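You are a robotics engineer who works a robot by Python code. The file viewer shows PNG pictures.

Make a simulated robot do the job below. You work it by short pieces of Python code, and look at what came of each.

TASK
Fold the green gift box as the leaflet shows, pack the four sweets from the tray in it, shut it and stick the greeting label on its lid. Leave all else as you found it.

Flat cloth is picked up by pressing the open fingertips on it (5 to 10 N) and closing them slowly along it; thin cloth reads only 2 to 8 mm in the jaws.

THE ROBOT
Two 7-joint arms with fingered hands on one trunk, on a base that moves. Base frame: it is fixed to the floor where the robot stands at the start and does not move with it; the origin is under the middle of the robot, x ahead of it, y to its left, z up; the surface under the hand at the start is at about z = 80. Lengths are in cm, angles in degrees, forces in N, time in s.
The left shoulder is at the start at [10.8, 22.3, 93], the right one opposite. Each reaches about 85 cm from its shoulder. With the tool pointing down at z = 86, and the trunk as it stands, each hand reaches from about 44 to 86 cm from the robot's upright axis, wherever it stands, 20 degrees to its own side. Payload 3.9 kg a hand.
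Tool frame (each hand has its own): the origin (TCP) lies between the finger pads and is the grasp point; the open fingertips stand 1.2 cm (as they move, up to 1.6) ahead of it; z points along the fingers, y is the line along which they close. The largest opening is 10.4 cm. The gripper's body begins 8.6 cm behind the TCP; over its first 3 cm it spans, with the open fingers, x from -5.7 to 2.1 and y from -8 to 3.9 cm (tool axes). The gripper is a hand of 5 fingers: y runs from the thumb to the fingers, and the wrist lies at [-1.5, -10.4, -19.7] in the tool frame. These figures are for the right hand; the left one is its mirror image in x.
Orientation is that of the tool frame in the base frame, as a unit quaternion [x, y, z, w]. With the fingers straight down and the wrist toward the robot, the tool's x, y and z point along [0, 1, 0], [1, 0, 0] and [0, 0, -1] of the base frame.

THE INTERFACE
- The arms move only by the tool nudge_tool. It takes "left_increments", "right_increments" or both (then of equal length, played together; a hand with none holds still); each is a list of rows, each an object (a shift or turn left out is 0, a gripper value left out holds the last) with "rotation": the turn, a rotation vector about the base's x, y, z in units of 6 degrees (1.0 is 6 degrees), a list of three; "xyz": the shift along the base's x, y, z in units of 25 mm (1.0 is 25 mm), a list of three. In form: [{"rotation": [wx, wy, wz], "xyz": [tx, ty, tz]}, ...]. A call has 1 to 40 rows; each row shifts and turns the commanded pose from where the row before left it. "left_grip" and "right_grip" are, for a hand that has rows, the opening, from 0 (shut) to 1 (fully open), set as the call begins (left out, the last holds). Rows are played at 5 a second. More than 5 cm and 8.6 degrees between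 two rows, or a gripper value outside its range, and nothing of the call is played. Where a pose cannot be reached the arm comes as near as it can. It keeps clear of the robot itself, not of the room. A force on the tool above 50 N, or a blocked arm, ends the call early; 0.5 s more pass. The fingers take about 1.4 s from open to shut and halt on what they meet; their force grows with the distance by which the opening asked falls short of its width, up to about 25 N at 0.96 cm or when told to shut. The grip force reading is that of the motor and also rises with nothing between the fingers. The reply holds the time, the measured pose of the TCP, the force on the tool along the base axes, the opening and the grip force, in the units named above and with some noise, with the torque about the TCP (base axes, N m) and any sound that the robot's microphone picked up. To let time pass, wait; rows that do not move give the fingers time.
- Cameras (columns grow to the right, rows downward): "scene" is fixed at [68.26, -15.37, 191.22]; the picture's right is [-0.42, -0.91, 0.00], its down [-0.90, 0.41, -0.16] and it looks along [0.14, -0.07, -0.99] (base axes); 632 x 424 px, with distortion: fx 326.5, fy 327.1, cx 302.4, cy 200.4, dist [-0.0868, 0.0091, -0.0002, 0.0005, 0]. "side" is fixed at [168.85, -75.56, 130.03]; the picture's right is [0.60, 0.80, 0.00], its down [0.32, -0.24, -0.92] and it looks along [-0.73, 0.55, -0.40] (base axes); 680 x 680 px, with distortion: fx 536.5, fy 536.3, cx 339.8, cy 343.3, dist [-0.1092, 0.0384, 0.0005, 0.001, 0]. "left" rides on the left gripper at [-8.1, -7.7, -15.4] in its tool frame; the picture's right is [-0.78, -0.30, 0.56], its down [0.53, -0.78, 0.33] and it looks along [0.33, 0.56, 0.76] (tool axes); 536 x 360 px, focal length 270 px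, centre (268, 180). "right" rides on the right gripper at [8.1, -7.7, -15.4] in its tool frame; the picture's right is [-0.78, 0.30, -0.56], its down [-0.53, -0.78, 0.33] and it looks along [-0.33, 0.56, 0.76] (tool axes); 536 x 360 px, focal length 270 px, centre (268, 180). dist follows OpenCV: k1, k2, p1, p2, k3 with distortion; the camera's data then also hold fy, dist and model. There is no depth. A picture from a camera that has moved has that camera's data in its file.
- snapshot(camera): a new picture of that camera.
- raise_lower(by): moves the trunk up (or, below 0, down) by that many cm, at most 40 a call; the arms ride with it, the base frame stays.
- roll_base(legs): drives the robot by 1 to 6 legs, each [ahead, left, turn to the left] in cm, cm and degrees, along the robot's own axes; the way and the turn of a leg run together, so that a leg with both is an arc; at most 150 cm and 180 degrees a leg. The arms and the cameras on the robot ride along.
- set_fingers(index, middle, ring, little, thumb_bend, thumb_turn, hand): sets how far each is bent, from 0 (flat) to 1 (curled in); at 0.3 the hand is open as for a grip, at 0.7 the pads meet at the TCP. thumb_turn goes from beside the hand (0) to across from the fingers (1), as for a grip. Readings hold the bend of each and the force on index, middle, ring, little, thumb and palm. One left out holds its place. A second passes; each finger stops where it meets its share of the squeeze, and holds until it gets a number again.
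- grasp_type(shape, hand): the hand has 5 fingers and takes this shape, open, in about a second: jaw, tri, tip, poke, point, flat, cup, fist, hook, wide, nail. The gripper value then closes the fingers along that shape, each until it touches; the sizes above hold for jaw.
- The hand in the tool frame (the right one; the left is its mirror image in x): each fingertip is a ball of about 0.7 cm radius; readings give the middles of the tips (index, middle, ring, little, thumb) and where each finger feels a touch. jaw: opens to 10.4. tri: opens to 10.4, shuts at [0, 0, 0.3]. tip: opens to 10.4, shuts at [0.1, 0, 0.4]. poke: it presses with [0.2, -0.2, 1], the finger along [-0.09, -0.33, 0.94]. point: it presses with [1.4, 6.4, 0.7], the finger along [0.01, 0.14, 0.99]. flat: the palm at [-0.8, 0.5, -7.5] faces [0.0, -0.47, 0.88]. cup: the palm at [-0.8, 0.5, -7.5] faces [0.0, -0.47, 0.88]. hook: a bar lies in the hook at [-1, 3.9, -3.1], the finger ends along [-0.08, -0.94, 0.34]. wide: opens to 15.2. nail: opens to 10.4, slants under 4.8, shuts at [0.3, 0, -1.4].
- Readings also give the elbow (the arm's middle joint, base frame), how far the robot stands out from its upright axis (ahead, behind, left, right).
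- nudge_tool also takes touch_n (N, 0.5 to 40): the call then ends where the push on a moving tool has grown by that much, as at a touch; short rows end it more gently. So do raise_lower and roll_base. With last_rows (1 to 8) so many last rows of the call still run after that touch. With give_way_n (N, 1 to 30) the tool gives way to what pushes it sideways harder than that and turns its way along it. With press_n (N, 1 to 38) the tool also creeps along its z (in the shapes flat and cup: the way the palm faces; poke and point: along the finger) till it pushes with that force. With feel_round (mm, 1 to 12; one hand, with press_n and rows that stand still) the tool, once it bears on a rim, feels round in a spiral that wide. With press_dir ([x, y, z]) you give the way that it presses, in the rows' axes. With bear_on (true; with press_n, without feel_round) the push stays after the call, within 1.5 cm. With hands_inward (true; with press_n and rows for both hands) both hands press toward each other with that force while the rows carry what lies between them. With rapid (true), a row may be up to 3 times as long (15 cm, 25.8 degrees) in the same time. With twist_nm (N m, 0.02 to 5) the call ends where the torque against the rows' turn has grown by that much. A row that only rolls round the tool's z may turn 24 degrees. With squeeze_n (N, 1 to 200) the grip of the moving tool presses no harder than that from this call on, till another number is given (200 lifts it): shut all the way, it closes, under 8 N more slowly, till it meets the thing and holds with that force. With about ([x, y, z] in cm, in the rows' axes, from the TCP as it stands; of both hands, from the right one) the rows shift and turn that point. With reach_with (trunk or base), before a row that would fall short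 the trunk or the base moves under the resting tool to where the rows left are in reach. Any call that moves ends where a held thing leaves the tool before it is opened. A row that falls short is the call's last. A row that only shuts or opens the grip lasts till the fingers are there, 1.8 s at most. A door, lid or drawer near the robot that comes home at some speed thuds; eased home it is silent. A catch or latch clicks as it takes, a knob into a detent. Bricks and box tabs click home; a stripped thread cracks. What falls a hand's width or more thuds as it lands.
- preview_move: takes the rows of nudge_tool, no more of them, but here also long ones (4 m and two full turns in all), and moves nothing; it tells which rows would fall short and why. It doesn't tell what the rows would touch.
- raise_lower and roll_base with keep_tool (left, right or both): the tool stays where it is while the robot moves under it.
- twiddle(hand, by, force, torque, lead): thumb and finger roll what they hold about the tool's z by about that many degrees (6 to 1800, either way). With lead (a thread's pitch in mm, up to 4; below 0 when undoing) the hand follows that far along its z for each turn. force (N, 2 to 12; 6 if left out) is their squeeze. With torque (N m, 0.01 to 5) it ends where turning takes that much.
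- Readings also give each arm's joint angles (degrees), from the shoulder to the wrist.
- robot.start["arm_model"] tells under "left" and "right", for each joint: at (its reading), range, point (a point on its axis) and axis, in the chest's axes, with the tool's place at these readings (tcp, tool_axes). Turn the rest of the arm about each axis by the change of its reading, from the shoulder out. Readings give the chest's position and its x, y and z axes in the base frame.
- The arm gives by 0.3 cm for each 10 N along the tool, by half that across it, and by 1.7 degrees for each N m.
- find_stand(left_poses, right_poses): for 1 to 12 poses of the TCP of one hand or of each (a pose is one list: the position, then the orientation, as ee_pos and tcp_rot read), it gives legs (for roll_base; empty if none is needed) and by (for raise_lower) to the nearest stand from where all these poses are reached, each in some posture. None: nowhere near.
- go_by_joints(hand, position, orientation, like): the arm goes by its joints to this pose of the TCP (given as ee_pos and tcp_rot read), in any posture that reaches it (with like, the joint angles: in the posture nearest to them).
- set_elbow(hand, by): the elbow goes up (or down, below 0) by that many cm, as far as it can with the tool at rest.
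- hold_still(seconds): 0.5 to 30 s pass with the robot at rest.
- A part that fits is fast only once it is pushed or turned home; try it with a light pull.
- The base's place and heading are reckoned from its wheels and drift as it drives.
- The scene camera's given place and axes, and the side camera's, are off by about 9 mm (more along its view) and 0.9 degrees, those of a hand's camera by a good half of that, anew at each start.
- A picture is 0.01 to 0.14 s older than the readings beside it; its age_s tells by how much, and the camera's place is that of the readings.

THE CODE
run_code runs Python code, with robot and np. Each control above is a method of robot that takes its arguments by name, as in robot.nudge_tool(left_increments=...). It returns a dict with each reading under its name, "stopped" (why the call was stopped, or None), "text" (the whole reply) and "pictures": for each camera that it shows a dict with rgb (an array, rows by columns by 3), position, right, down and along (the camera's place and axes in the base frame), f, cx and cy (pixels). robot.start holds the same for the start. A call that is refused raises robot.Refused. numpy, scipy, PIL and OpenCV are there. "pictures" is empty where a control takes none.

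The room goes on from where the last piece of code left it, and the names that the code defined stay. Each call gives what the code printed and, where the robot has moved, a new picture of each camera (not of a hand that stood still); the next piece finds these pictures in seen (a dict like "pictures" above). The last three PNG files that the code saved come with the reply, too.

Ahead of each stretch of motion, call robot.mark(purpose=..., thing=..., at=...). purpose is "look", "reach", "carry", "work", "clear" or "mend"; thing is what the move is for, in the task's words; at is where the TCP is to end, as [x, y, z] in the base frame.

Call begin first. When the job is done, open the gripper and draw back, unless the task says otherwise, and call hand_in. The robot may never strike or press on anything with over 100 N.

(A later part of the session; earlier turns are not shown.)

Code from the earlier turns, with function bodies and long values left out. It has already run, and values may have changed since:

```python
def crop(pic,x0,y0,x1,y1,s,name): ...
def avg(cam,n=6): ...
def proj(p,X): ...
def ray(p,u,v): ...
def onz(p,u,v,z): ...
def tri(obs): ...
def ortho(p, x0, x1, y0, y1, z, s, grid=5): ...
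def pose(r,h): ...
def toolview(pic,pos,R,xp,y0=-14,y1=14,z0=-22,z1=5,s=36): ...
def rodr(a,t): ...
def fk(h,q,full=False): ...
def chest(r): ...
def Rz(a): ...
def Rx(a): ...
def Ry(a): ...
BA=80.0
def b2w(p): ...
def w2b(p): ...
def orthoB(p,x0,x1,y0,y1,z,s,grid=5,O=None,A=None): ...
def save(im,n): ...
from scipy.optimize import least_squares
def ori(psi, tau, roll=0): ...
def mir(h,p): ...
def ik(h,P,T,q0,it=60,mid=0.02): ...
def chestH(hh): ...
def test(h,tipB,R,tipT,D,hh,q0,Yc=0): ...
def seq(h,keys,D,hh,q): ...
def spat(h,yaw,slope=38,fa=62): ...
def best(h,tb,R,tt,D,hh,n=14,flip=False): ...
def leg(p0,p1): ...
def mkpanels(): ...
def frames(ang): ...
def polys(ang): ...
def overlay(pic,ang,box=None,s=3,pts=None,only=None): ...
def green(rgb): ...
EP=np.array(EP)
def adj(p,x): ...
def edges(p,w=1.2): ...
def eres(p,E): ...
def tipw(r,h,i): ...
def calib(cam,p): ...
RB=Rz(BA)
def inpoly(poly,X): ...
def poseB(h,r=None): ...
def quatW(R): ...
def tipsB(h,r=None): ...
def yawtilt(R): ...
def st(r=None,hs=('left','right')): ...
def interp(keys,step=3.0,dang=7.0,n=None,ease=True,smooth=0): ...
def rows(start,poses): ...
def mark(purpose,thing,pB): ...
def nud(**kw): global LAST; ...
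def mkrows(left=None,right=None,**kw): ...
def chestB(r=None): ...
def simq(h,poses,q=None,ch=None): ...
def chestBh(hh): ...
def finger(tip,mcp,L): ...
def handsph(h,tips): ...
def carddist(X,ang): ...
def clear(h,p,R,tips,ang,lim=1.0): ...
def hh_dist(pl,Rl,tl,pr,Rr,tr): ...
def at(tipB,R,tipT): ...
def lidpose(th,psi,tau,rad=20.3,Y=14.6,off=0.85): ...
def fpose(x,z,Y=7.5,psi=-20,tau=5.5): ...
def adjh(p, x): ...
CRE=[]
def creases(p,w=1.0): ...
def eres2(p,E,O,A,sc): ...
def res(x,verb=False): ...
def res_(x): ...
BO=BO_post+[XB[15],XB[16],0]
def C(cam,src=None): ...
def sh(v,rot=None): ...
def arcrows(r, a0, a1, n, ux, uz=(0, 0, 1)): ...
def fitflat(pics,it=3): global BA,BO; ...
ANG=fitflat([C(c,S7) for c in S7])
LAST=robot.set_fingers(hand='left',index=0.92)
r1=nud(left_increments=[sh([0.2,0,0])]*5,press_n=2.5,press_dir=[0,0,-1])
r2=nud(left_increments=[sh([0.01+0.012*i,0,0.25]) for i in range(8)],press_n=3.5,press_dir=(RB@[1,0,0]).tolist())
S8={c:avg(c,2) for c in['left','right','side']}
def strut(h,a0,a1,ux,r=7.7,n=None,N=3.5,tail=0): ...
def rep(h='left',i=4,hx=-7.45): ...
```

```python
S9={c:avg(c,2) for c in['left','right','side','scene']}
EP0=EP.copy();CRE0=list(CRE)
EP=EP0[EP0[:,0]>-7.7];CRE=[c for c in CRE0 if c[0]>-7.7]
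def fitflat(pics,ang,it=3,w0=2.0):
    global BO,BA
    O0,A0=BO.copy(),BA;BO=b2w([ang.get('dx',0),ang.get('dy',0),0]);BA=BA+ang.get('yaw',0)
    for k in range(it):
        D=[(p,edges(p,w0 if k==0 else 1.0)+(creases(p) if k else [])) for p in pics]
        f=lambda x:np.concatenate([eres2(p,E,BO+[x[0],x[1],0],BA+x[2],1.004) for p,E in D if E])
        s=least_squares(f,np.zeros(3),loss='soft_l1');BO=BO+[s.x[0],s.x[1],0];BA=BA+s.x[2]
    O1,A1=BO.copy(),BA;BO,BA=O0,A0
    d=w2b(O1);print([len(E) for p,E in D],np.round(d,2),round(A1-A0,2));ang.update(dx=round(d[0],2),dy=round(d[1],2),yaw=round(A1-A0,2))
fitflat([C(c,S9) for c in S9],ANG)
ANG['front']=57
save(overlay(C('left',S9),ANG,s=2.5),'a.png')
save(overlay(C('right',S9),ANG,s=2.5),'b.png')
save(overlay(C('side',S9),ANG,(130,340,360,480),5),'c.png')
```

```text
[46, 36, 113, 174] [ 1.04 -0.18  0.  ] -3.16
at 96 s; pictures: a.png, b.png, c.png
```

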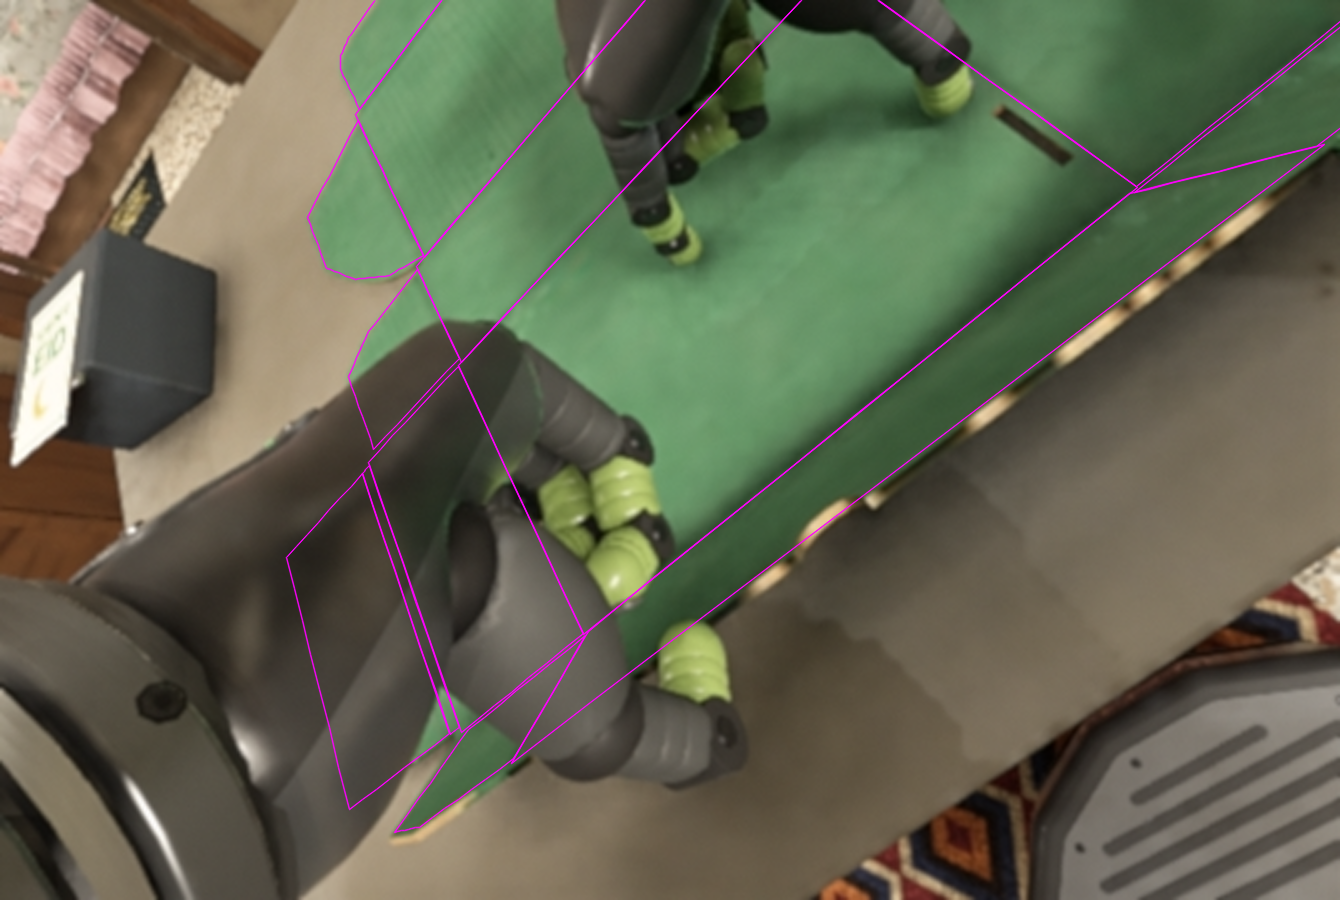

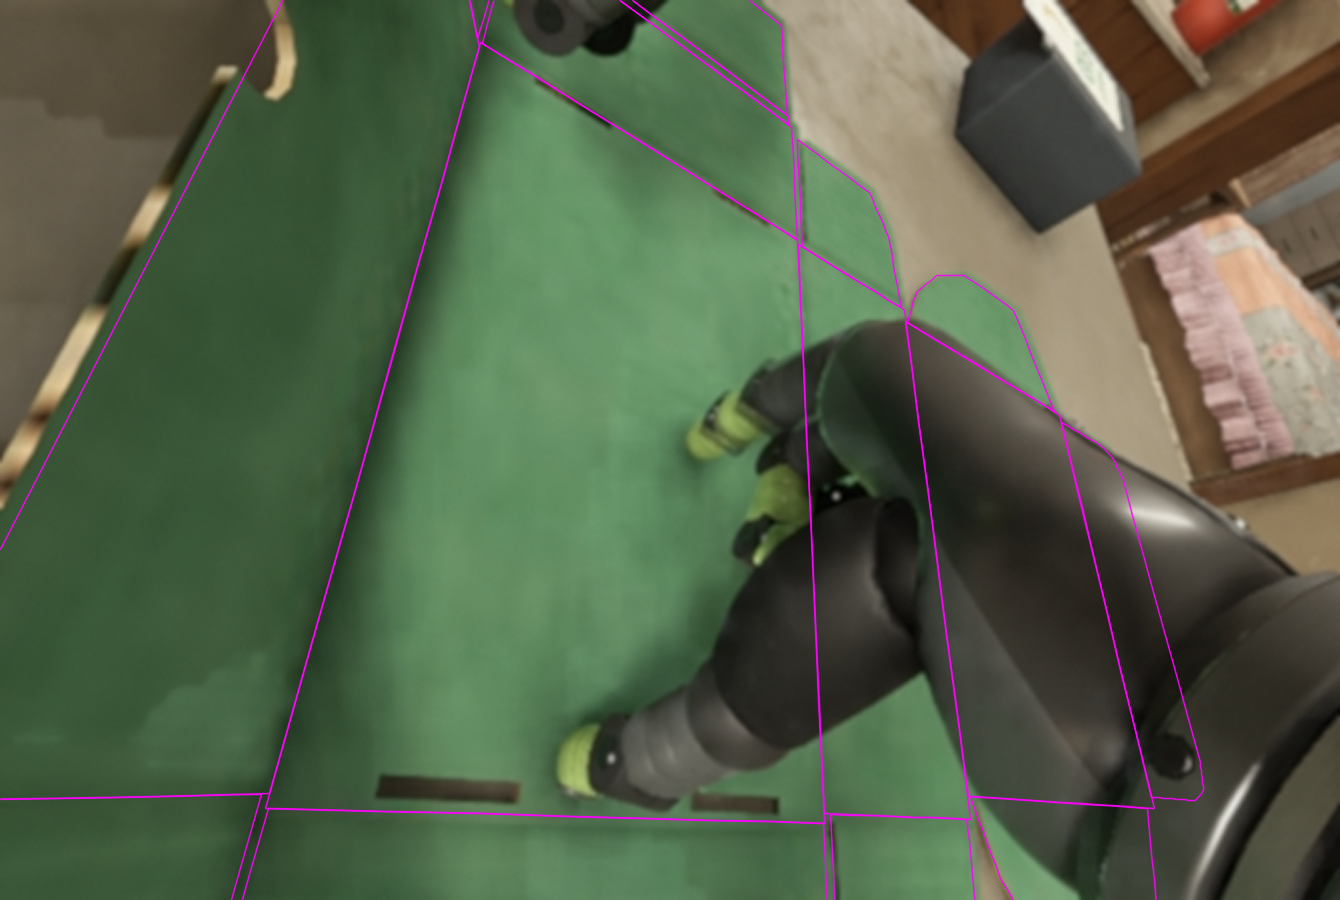

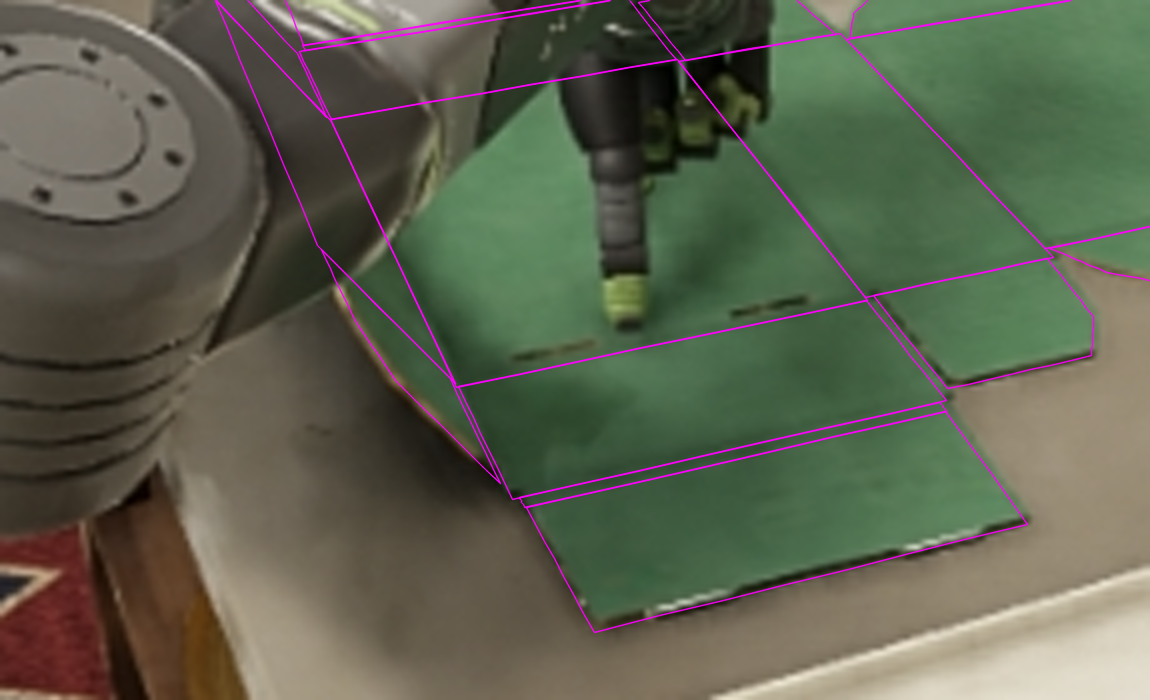

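```python
mark('work','front wall of the green gift box',[-2,5,6])
nud(right_increments=[{}]*4,press_n=16,bear_on=True);st(hs=['right']);print(LAST['right_fingertips'])
rep(hx=-6.45)
if LAST['left_finger forces'][4]>1.5:
    strut('left',54,85,(-1,0,0),N=2.5,tail=2);rep(hx=-6.45)
st()
```

```text
t 97.8 stopped: None
  right tcp [ 1.75 -5.47  1.28] ori [70.0, 0.8, -0.5] F [-0.7 -0.  15.5] w 8.66 ff [10.3, 0.1, 0.1, 0.0, 5.9, 0.1] idx [ 3.42 -0.75  0.91] th [ -0.43 -10.6    1.16] q [59, 29, -66, 83, 77, -58, -29]
  * ['left_mean force: [-0.46, -1.34, -1.94]', 'left_touch: [-, -, -, -, [0.22, -2.3, -0.74]]', 'right_mean force: [0.5, -0.48, 14.01]', 'right_still pressing with: 16', 'right_touch: [[0.34, 5.45, 0.99], -, -, -, [0.22, -6.1, 0.87]]', "right joints allow a turn about the tool's z of: [120.0, -80.0]"]
[[0.05, 5.0, 0.44], [-0.92, -0.45, -4.74], [-2.48, -0.72, -5.55], [-3.58, -0.88, -6.14], [0.3, -5.57, 0.04]]
tip [-11.35   5.49   7.32] rad 8.71 ang 55.8 F [-0.7  0.2 -1.9] ff 1.9 [None, None, None, None, [0.22, -2.3, -0.74]] None
tip [-7.48  5.21  8.58] rad 8.52 ang 83.1 F [-2.7 -0.8 -0.6] ff 3.0 [None, None, None, None, [0.1, -2.44, -0.74]] None
t 100.7 stopped: None
  left tcp [-4.82  4.99  6.77] ori [-10.0, -8.9, 0.5] F [-2.7 -0.8 -0.6] w 1.72 ff [0.0, 0.1, 0.0, 0.0, 3.0, 0.0] idx [-5.71  4.77 11.24] th [-7.48  5.21  8.58] q [56, 26, -63, 111, 36, -96, 59]
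  right tcp [ 1.75 -5.47  1.27] ori [70.0, 0.7, -0.6] F [ 0.1  0.2 15.7] w 8.6 ff [7.5, 0.0, 0.1, 0.0, 7.9, 0.0] idx [ 3.42 -0.75  0.89] th [ -0.43 -10.6    1.16] q [59, 28, -66, 83, 77, -58, -29]
  * ['left_mean force: [0.18, -3.01, -0.75]', 'left_touch: [-, -, -, -, [0.1, -2.44, -0.74]]', 'right_mean force: [0.26, -0.5, 15.57]', 'right_still pressing with: 16', 'right_touch: [[0.32, 5.49, 0.93], -, -, -, [0.24, -6.18, 0.84]]', "left joints allow a turn about the tool's z of: [210.0, -120.0]"]
at 101 s; pictures: scene, left, side
```

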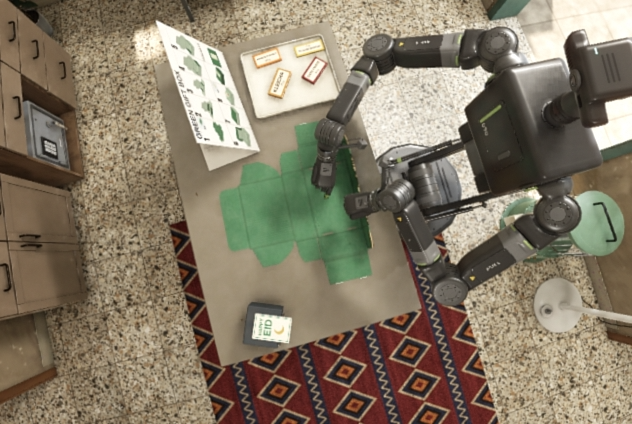

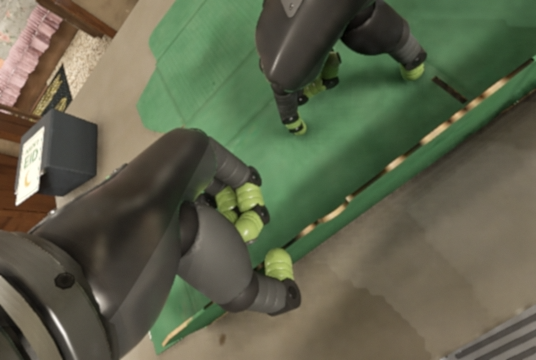

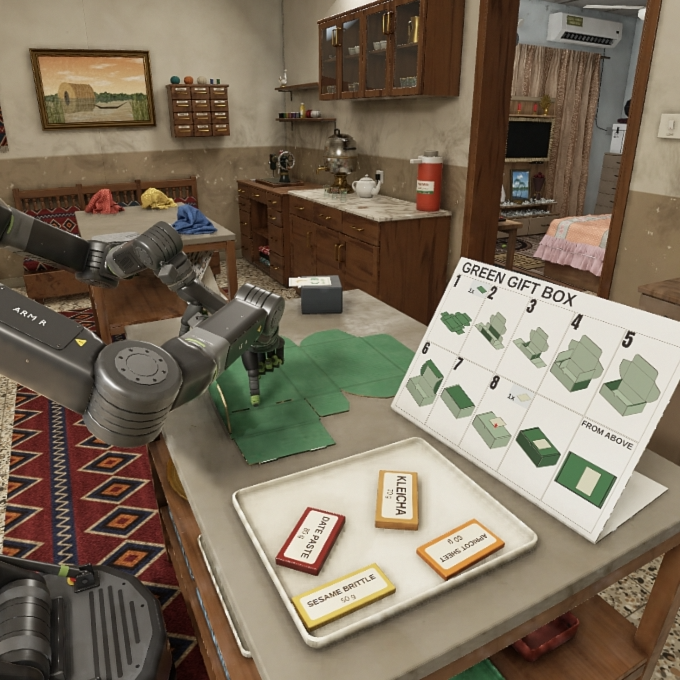

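```python
def tipto(h,i,pts,Rs=None,**kw):
    p,R=poseB(h);tt=np.array(LAST[h+'_fingertips'][i])
    return [at(q,R if Rs is None else Rs[k],tt) for k,q in enumerate(pts)]
def wallpt(th,rad,off,hx=-6.45,Y=5.2):
    t=np.radians(th);return [hx-rad*np.cos(t)-off*np.sin(t),Y,0.125+rad*np.sin(t)-off*np.cos(t)]
k=tipto('left',4,[wallpt(92,7.9,.7),wallpt(100,7.4,.8),wallpt(108,7.3,.85)])
print(hh_dist(*k[-1],np.array(LAST['left_fingertips']),*poseB('right'),np.array(LAST['right_fingertips'])))
a,PS=mkrows(left=k,step=0.6);a['left_increments']+=[{}]*2;nud(**a);rep(hx=-6.45);print(LAST.get('left_mean force'))
mark('clear','front wall of the green gift box',[-7,5,7])
k=tipto('left',4,[[-9.5,5.6,8.6],[-10.5,7,10.5]]);a,PS=mkrows(left=k,step=1.5);nud(**a);st()
S10={c:avg(c,2) for c in['left','right','side','scene']}
fitflat([C(c,S10) for c in S10],ANG)
ANG['front']=90
save(overlay(C('left',S10),ANG,s=2.5),'a.png')
save(overlay(C('side',S10),ANG,(130,340,360,480),5),'c.png')
```

```text
(4.0, 'idx1', 'palm')
tip [-5.04  5.3   7.33] rad 7.35 ang 101.0 F [-2.9  0.6  1.4] ff 3.2 [None, None, None, None, [0.08, -2.33, -0.85]] None
[-0.91, -3.05, 0.86]
t 107.3 stopped: None
  left tcp [-7.78  6.66  8.68] ori [-10.0, -9.1, 0.5] F [-0.4 -0.3 -0.5] w 1.57 ff [0.1, 0.1, 0.1, 0.0, 0.0, 0.0] idx [-8.66  6.44 13.15] th [-10.25   6.89  10.58] q [55, 29, -60, 120, 38, -100, 61]
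  right tcp [ 1.78 -5.44  1.27] ori [70.2, 0.9, -0.5] F [-0.1  0.1 15.9] w 8.59 ff [10.4, 0.0, 0.0, 0.1, 5.3, 0.0] idx [ 3.43 -0.75  0.96] th [ -0.37 -10.63   1.01] q [59, 29, -66, 83, 77, -58, -29]
  * ['right_still pressing with: 16', 'right_touch: [[0.24, 5.48, 0.94], -, -, -, [0.16, -6.23, 0.81]]', "left joints allow a turn about the tool's z of: [220.0, -110.0]"]
[62, 38, 113, 175] [ 1.05 -0.13  0.  ] -3.17
at 112 s; pictures: scene, left, side, a.png, c.png
```

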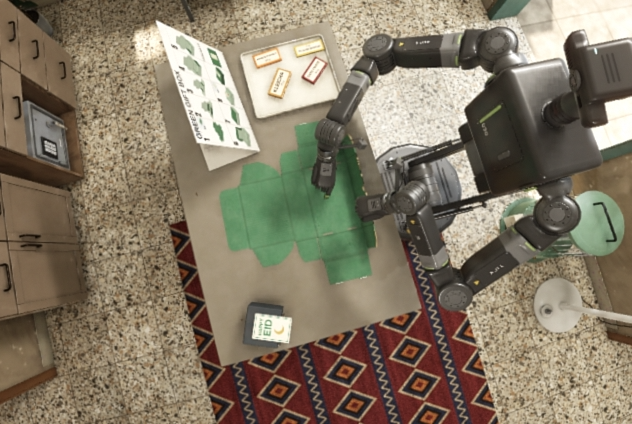

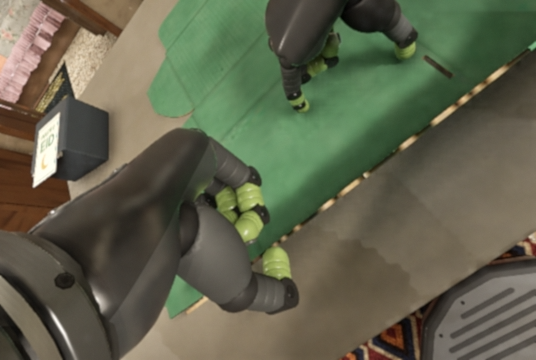

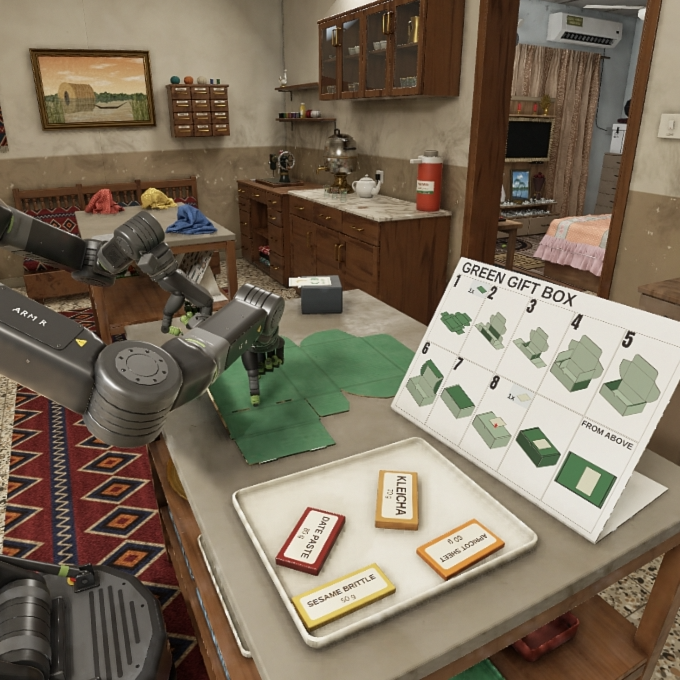

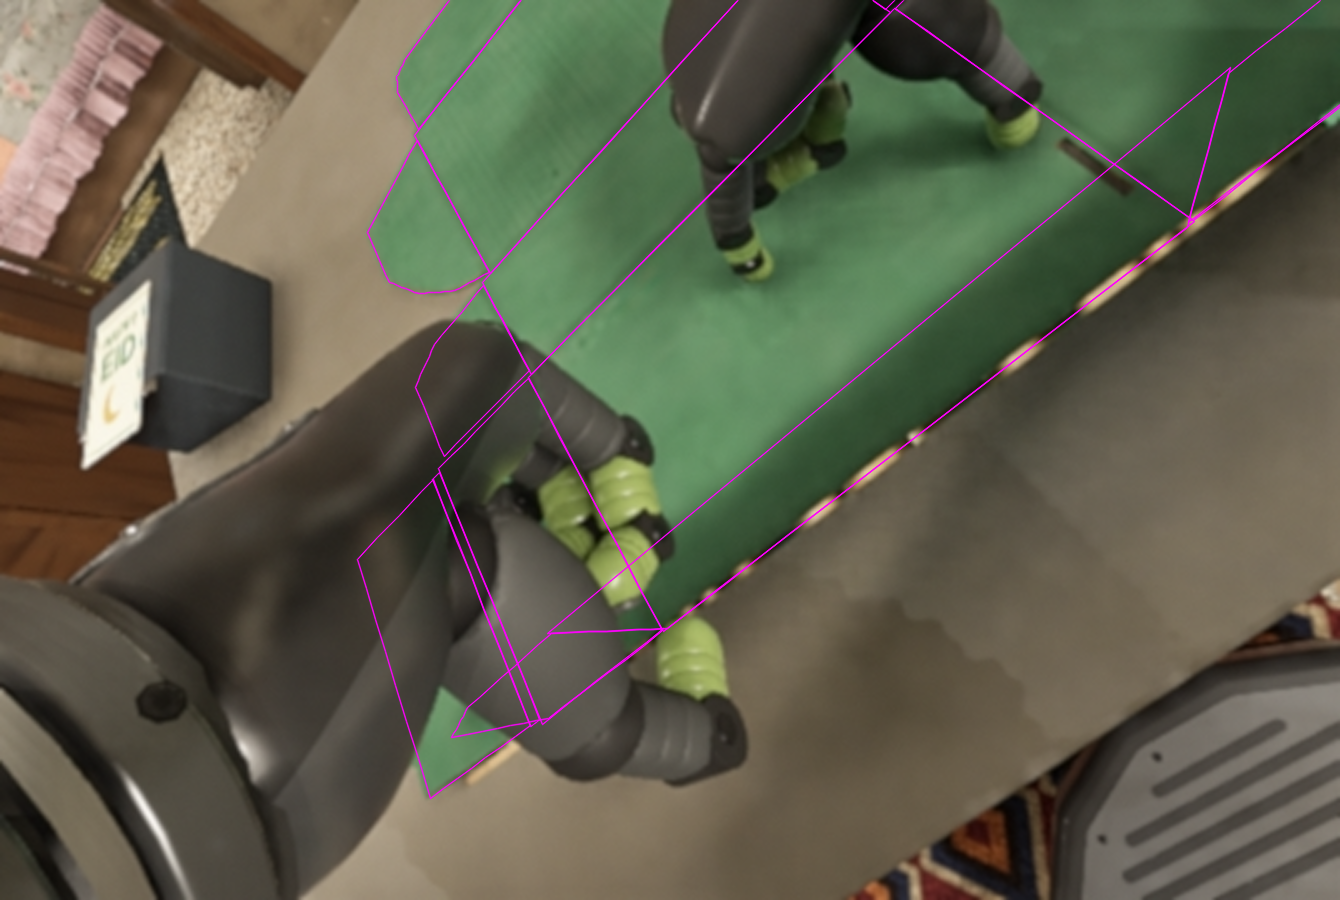

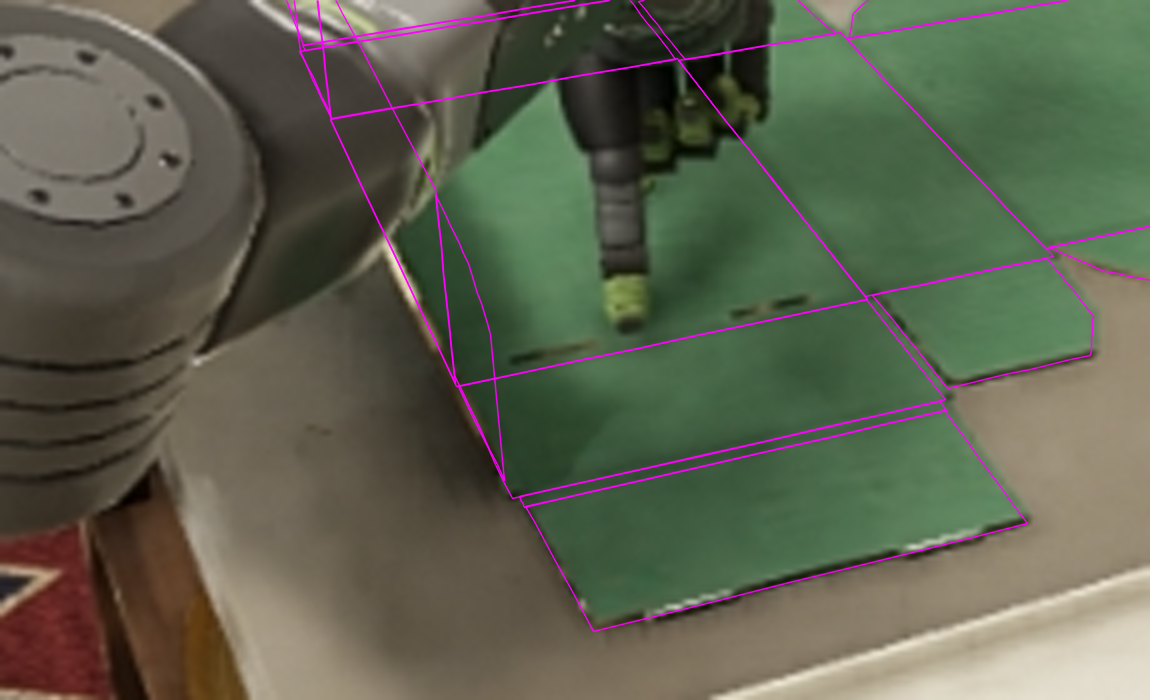

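```python
c=w2b(C('left',S10)['position']);print(np.degrees(np.arctan2(c[2],-(c[0]+6.75))))
k=tipto('left',4,[wallpt(68,8.2,1.2,Y=6.6),wallpt(72,7.3,.9,Y=6.5)]+[wallpt(t,7.0,.85,hx=-6.38,Y=6.5) for t in(84,96,108,120,134)])
TLc=np.array(LAST['left_fingertips'])
print(hh_dist(*k[-1],TLc,*poseB('right'),np.array(LAST['right_fingertips'])),clear('left',*k[-1],TLc,dict(ANG,front=132)),clear('right',*poseB('right'),np.array(LAST['right_fingertips']),dict(ANG,front=132)))
mark('work','front wall of the green gift box',k[-1][0])
a,PS=mkrows(left=k,step=1.0);a['left_increments']+=[{}]*2;nud(**a);rep(hx=-6.38);print(LAST.get('left_mean force'))
S11a={c:avg(c,1) for c in['left','side']}
mark('clear','front wall of the green gift box',[-5,8,9])
k=tipto('left',4,[wallpt(118,7.6,1.0,Y=6.6),wallpt(102,8.2,1.2,Y=7),[-7.5,8,10.8]]);a,PS=mkrows(left=k,step=1.5);nud(**a);st()
S11={c:avg(c,2) for c in['left','right','side','scene']}
fitflat([C(c,S11) for c in S11],ANG)
ANG['front']=88
save(overlay(C('left',S11),ANG,s=2.5),'a.png')
save(overlay(C('left',S11a),dict(ANG,front=132),s=2.5),'b.png')
save(overlay(C('side',S11),ANG,(130,340,360,480),5),'c.png')
```

```text
72.9422100695309
(4.4, 'idx1', 'idx1') ['th3/front -0.2'] ['idx3/base -0.0', 'th3/base 0.0', 'th1/front 0.8', 'th3/sideR 0.9', 'idx3/table 0.2', 'th3/table 0.3']
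tip [-2.59  6.46  5.78] rad 6.82 ang 123.8 F [-4.1 -0.5  1.8] ff 4.8 [None, None, None, None, [0.03, -2.34, -0.66]] None
[-0.41, -4.76, 1.83]
t 119.7 stopped: None
  left tcp [-4.52  7.88  8.85] ori [-10.0, -8.9, 0.3] F [ 0.2 -0.6 -0.6] w 1.61 ff [0.1, 0.0, 0.0, 0.1, 0.1, 0.0] idx [-5.41  7.68 13.32] th [-7.08  8.15 10.77] q [56, 30, -59, 114, 40, -96, 57]
  right tcp [ 1.65 -5.39  1.21] ori [69.6, 1.1, -0.5] F [-1.4 -0.9 16.2] w 8.69 ff [10.9, 0.0, 0.0, 0.0, 4.6, 0.1] idx [ 3.4  -0.66  0.81] th [ -0.5  -10.66   0.94] q [59, 29, -66, 83, 77, -57, -29]
  * ['right_still pressing with: 16', 'right_touch: [[0.27, 5.52, 1.03], -, -, -, [0.31, -6.21, 0.8]]', "left joints allow a turn about the tool's z of: [210.0, -120.0]"]
[67, 39, 115, 176] [ 1.11 -0.12  0.  ] -3.39
at 124 s; pictures: scene, left, side, a.png, b.png, c.png
```

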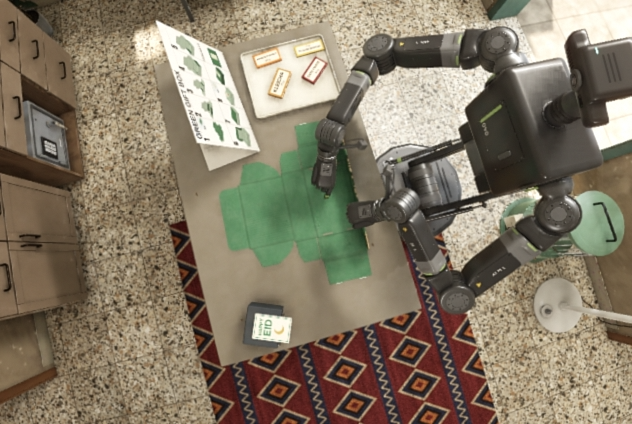

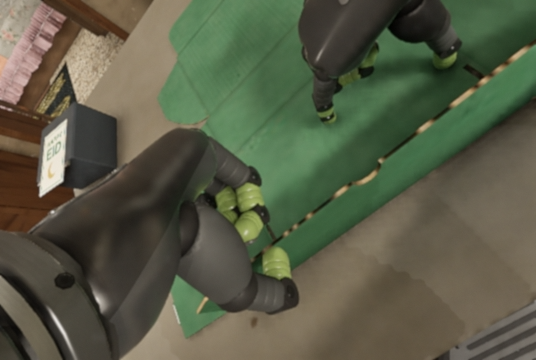

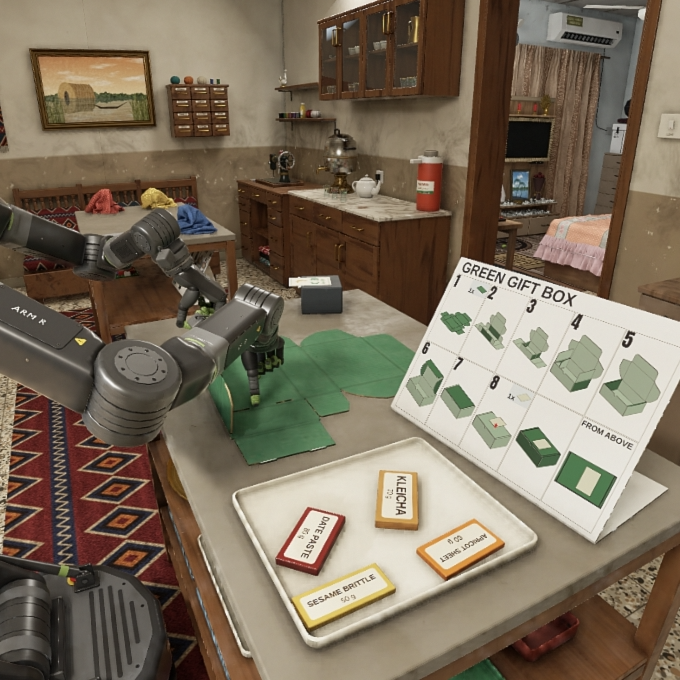

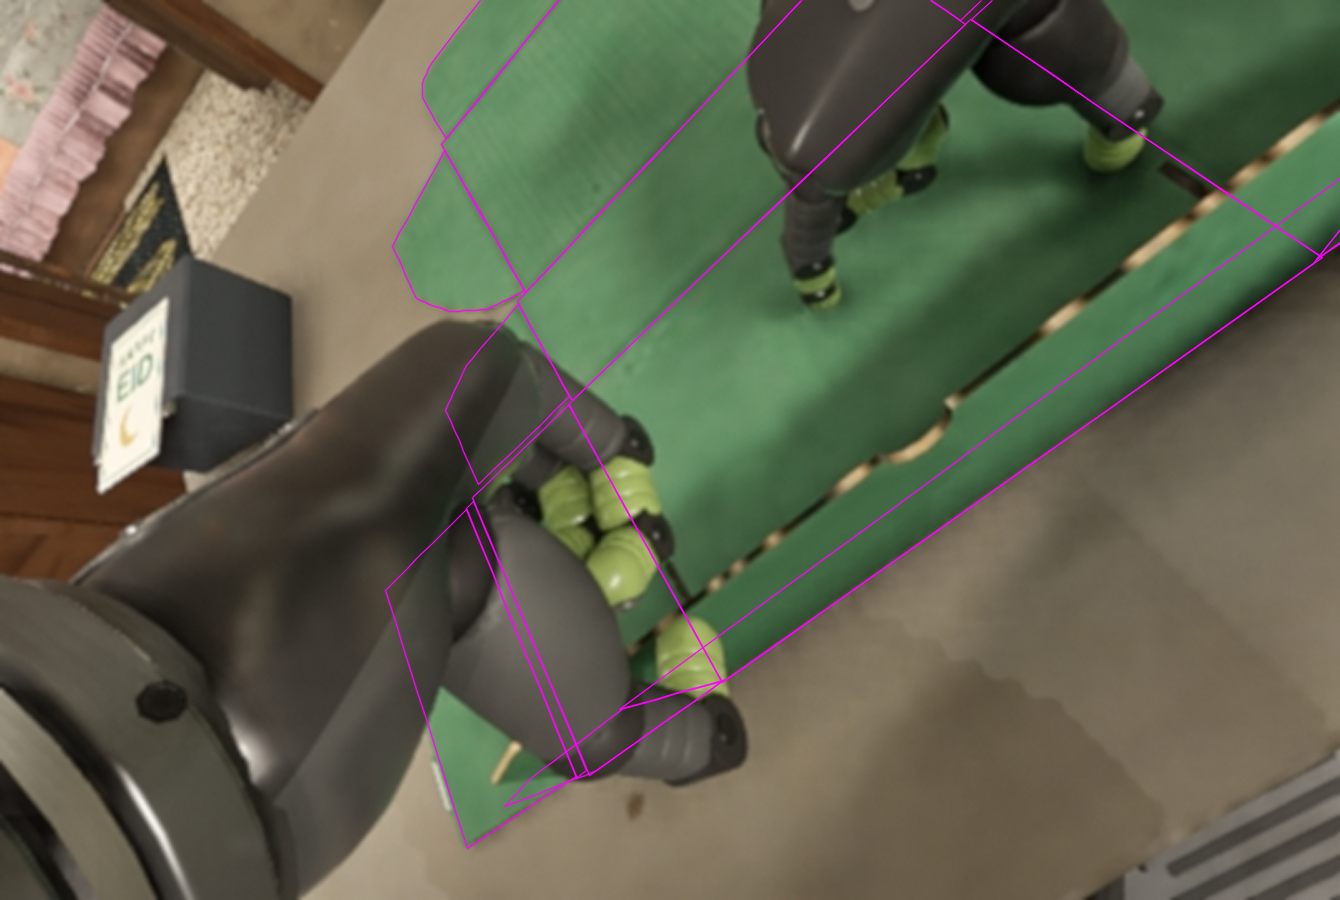

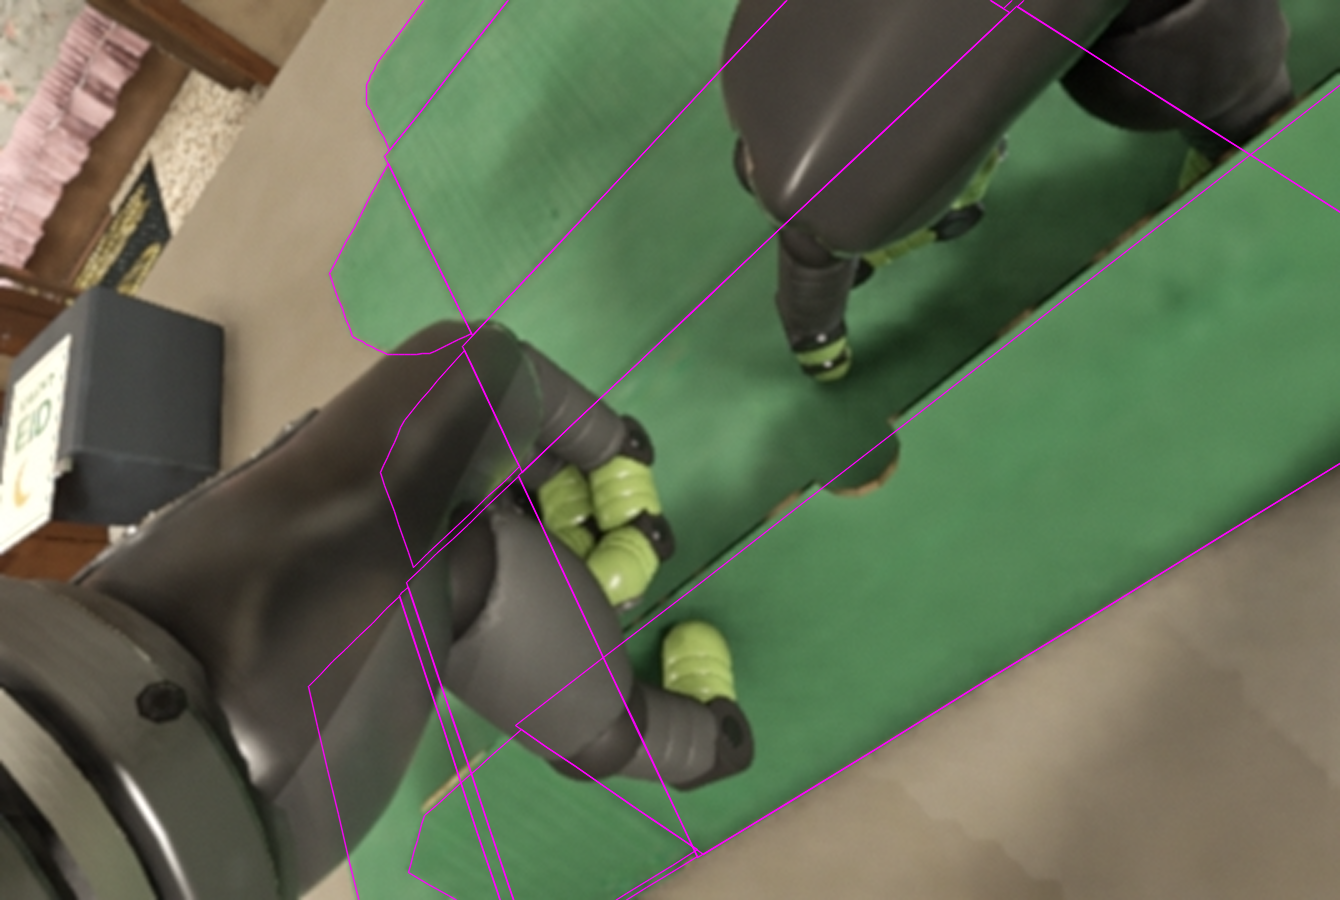

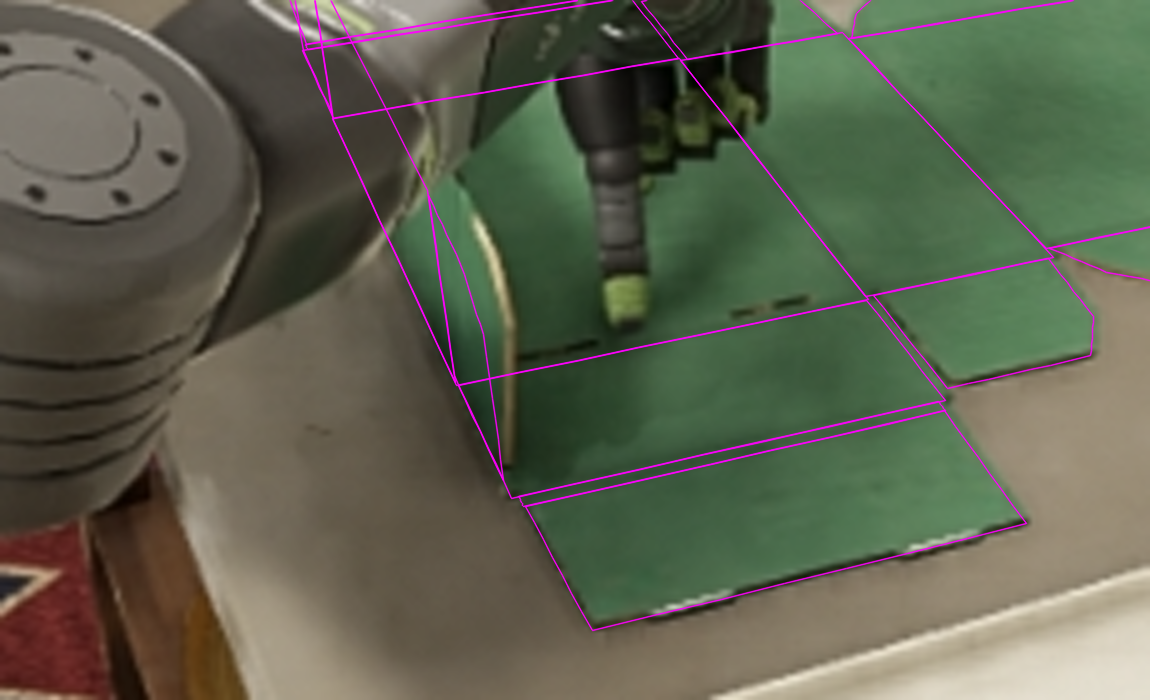

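```python
TLc=np.array(LAST['left_fingertips']);pL,RL=poseB('left')
IPoff=np.array([0,-4.85,-1.8])   # thumb knuckle in the tool frame
hx=-6.25;Y=8.3
pts=[[-4.0,Y,10.2],[-3.6,Y,7.2]]+[wallpt(t,6.75,-0.95,hx=hx,Y=Y) for t in(99,88,77,66,56)]
k=[at(q,RL,IPoff) for q in pts]
for kk,t in zip(k,(99,99,99,88,77,66,56)): print(t,clear('left',*kk,TLc,dict(ANG,front=t),0.5),hh_dist(*kk,TLc,*poseB('right'),np.array(LAST['right_fingertips'])))
mark('mend','front wall of the green gift box',k[-1][0])
a,PS=mkrows(left=k,step=1.2,smooth=0);a['left_increments']+=[{}]*2;nud(**a);rep(hx=hx);print(LAST.get('left_mean force'))
S12a={c:avg(c,1) for c in['left','side']}
k=[at(q,RL,IPoff) for q in [wallpt(72,7.4,-1.1,hx=hx,Y=Y),wallpt(88,8.2,-1.3,hx=hx,Y=Y+.5),[-3,10,11]]]
mark('clear','front wall of the green gift box',k[-1][0])
a,PS=mkrows(left=k,step=1.5);nud(**a);st()
S12={c:avg(c,2) for c in['left','right','side','scene']}
fitflat([C(c,S12) for c in S12],ANG)
ANG['front']=89
save(overlay(C('left',S12),ANG,s=2.5),'a.png')
save(overlay(C('left',S12a),dict(ANG,front=56),s=2.5),'b.png')
save(overlay(C('side',S12),ANG,(130,340,360,480),5),'c.png')
```

```text
99 [] (6.9, 'idx1', 'palm')
99 [] (6.4, 'idx1', 'idx1')
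99 ['th2/front 0.1', 'th3/front 0.3'] (6.2, 'idx1', 'idx1')
88 ['th2/front 0.1', 'th3/front 0.3'] (6.2, 'idx1', 'idx1')
77 ['th2/front 0.1', 'th3/front 0.3'] (6.3, 'palm', 'palm')
66 ['th2/front 0.1', 'th3/front 0.3'] (6.4, 'idx1', 'palm')
56 ['th2/front 0.1', 'th3/front 0.2'] (6.6, 'idx1', 'palm')
tip [-7.24  7.72  5.62] rad 5.59 ang 79.8 F [ 0.7 -0.8  0.9] ff 1.4 [None, None, None, None, [-0.04, -5.5, -1.29]] None
[0.2, 1.66, 0.0]
t 131.8 stopped: None
  left tcp [1.42 9.5  8.67] ori [-10.1, -8.6, -0.1] F [-0.8  0.4 -0.5] w 1.58 ff [0.0, 0.0, 0.0, 0.0, 0.0, 0.1] idx [ 0.51  9.34 13.14] th [-1.1   9.81 10.59] q [59, 30, -58, 102, 41, -89, 48]
  right tcp [ 1.62 -5.44  1.21] ori [69.6, 0.6, -0.3] F [-1.1 -1.1 15.9] w 8.62 ff [8.3, 0.1, 0.0, 0.1, 7.4, 0.1] idx [ 3.39 -0.62  0.92] th [ -0.45 -10.63   1.04] q [59, 29, -66, 83, 77, -58, -28]
  * ['right_still pressing with: 16', 'right_touch: [[0.33, 5.64, 1.02], -, -, -, [0.39, -6.23, 0.77]]', "left joints allow a turn about the tool's z of: [140.0, -150.0]"]
[76, 39, 116, 171] [ 1.13 -0.06  0.  ] -3.35
at 136 s; pictures: scene, left, side, a.png, b.png, c.png
```

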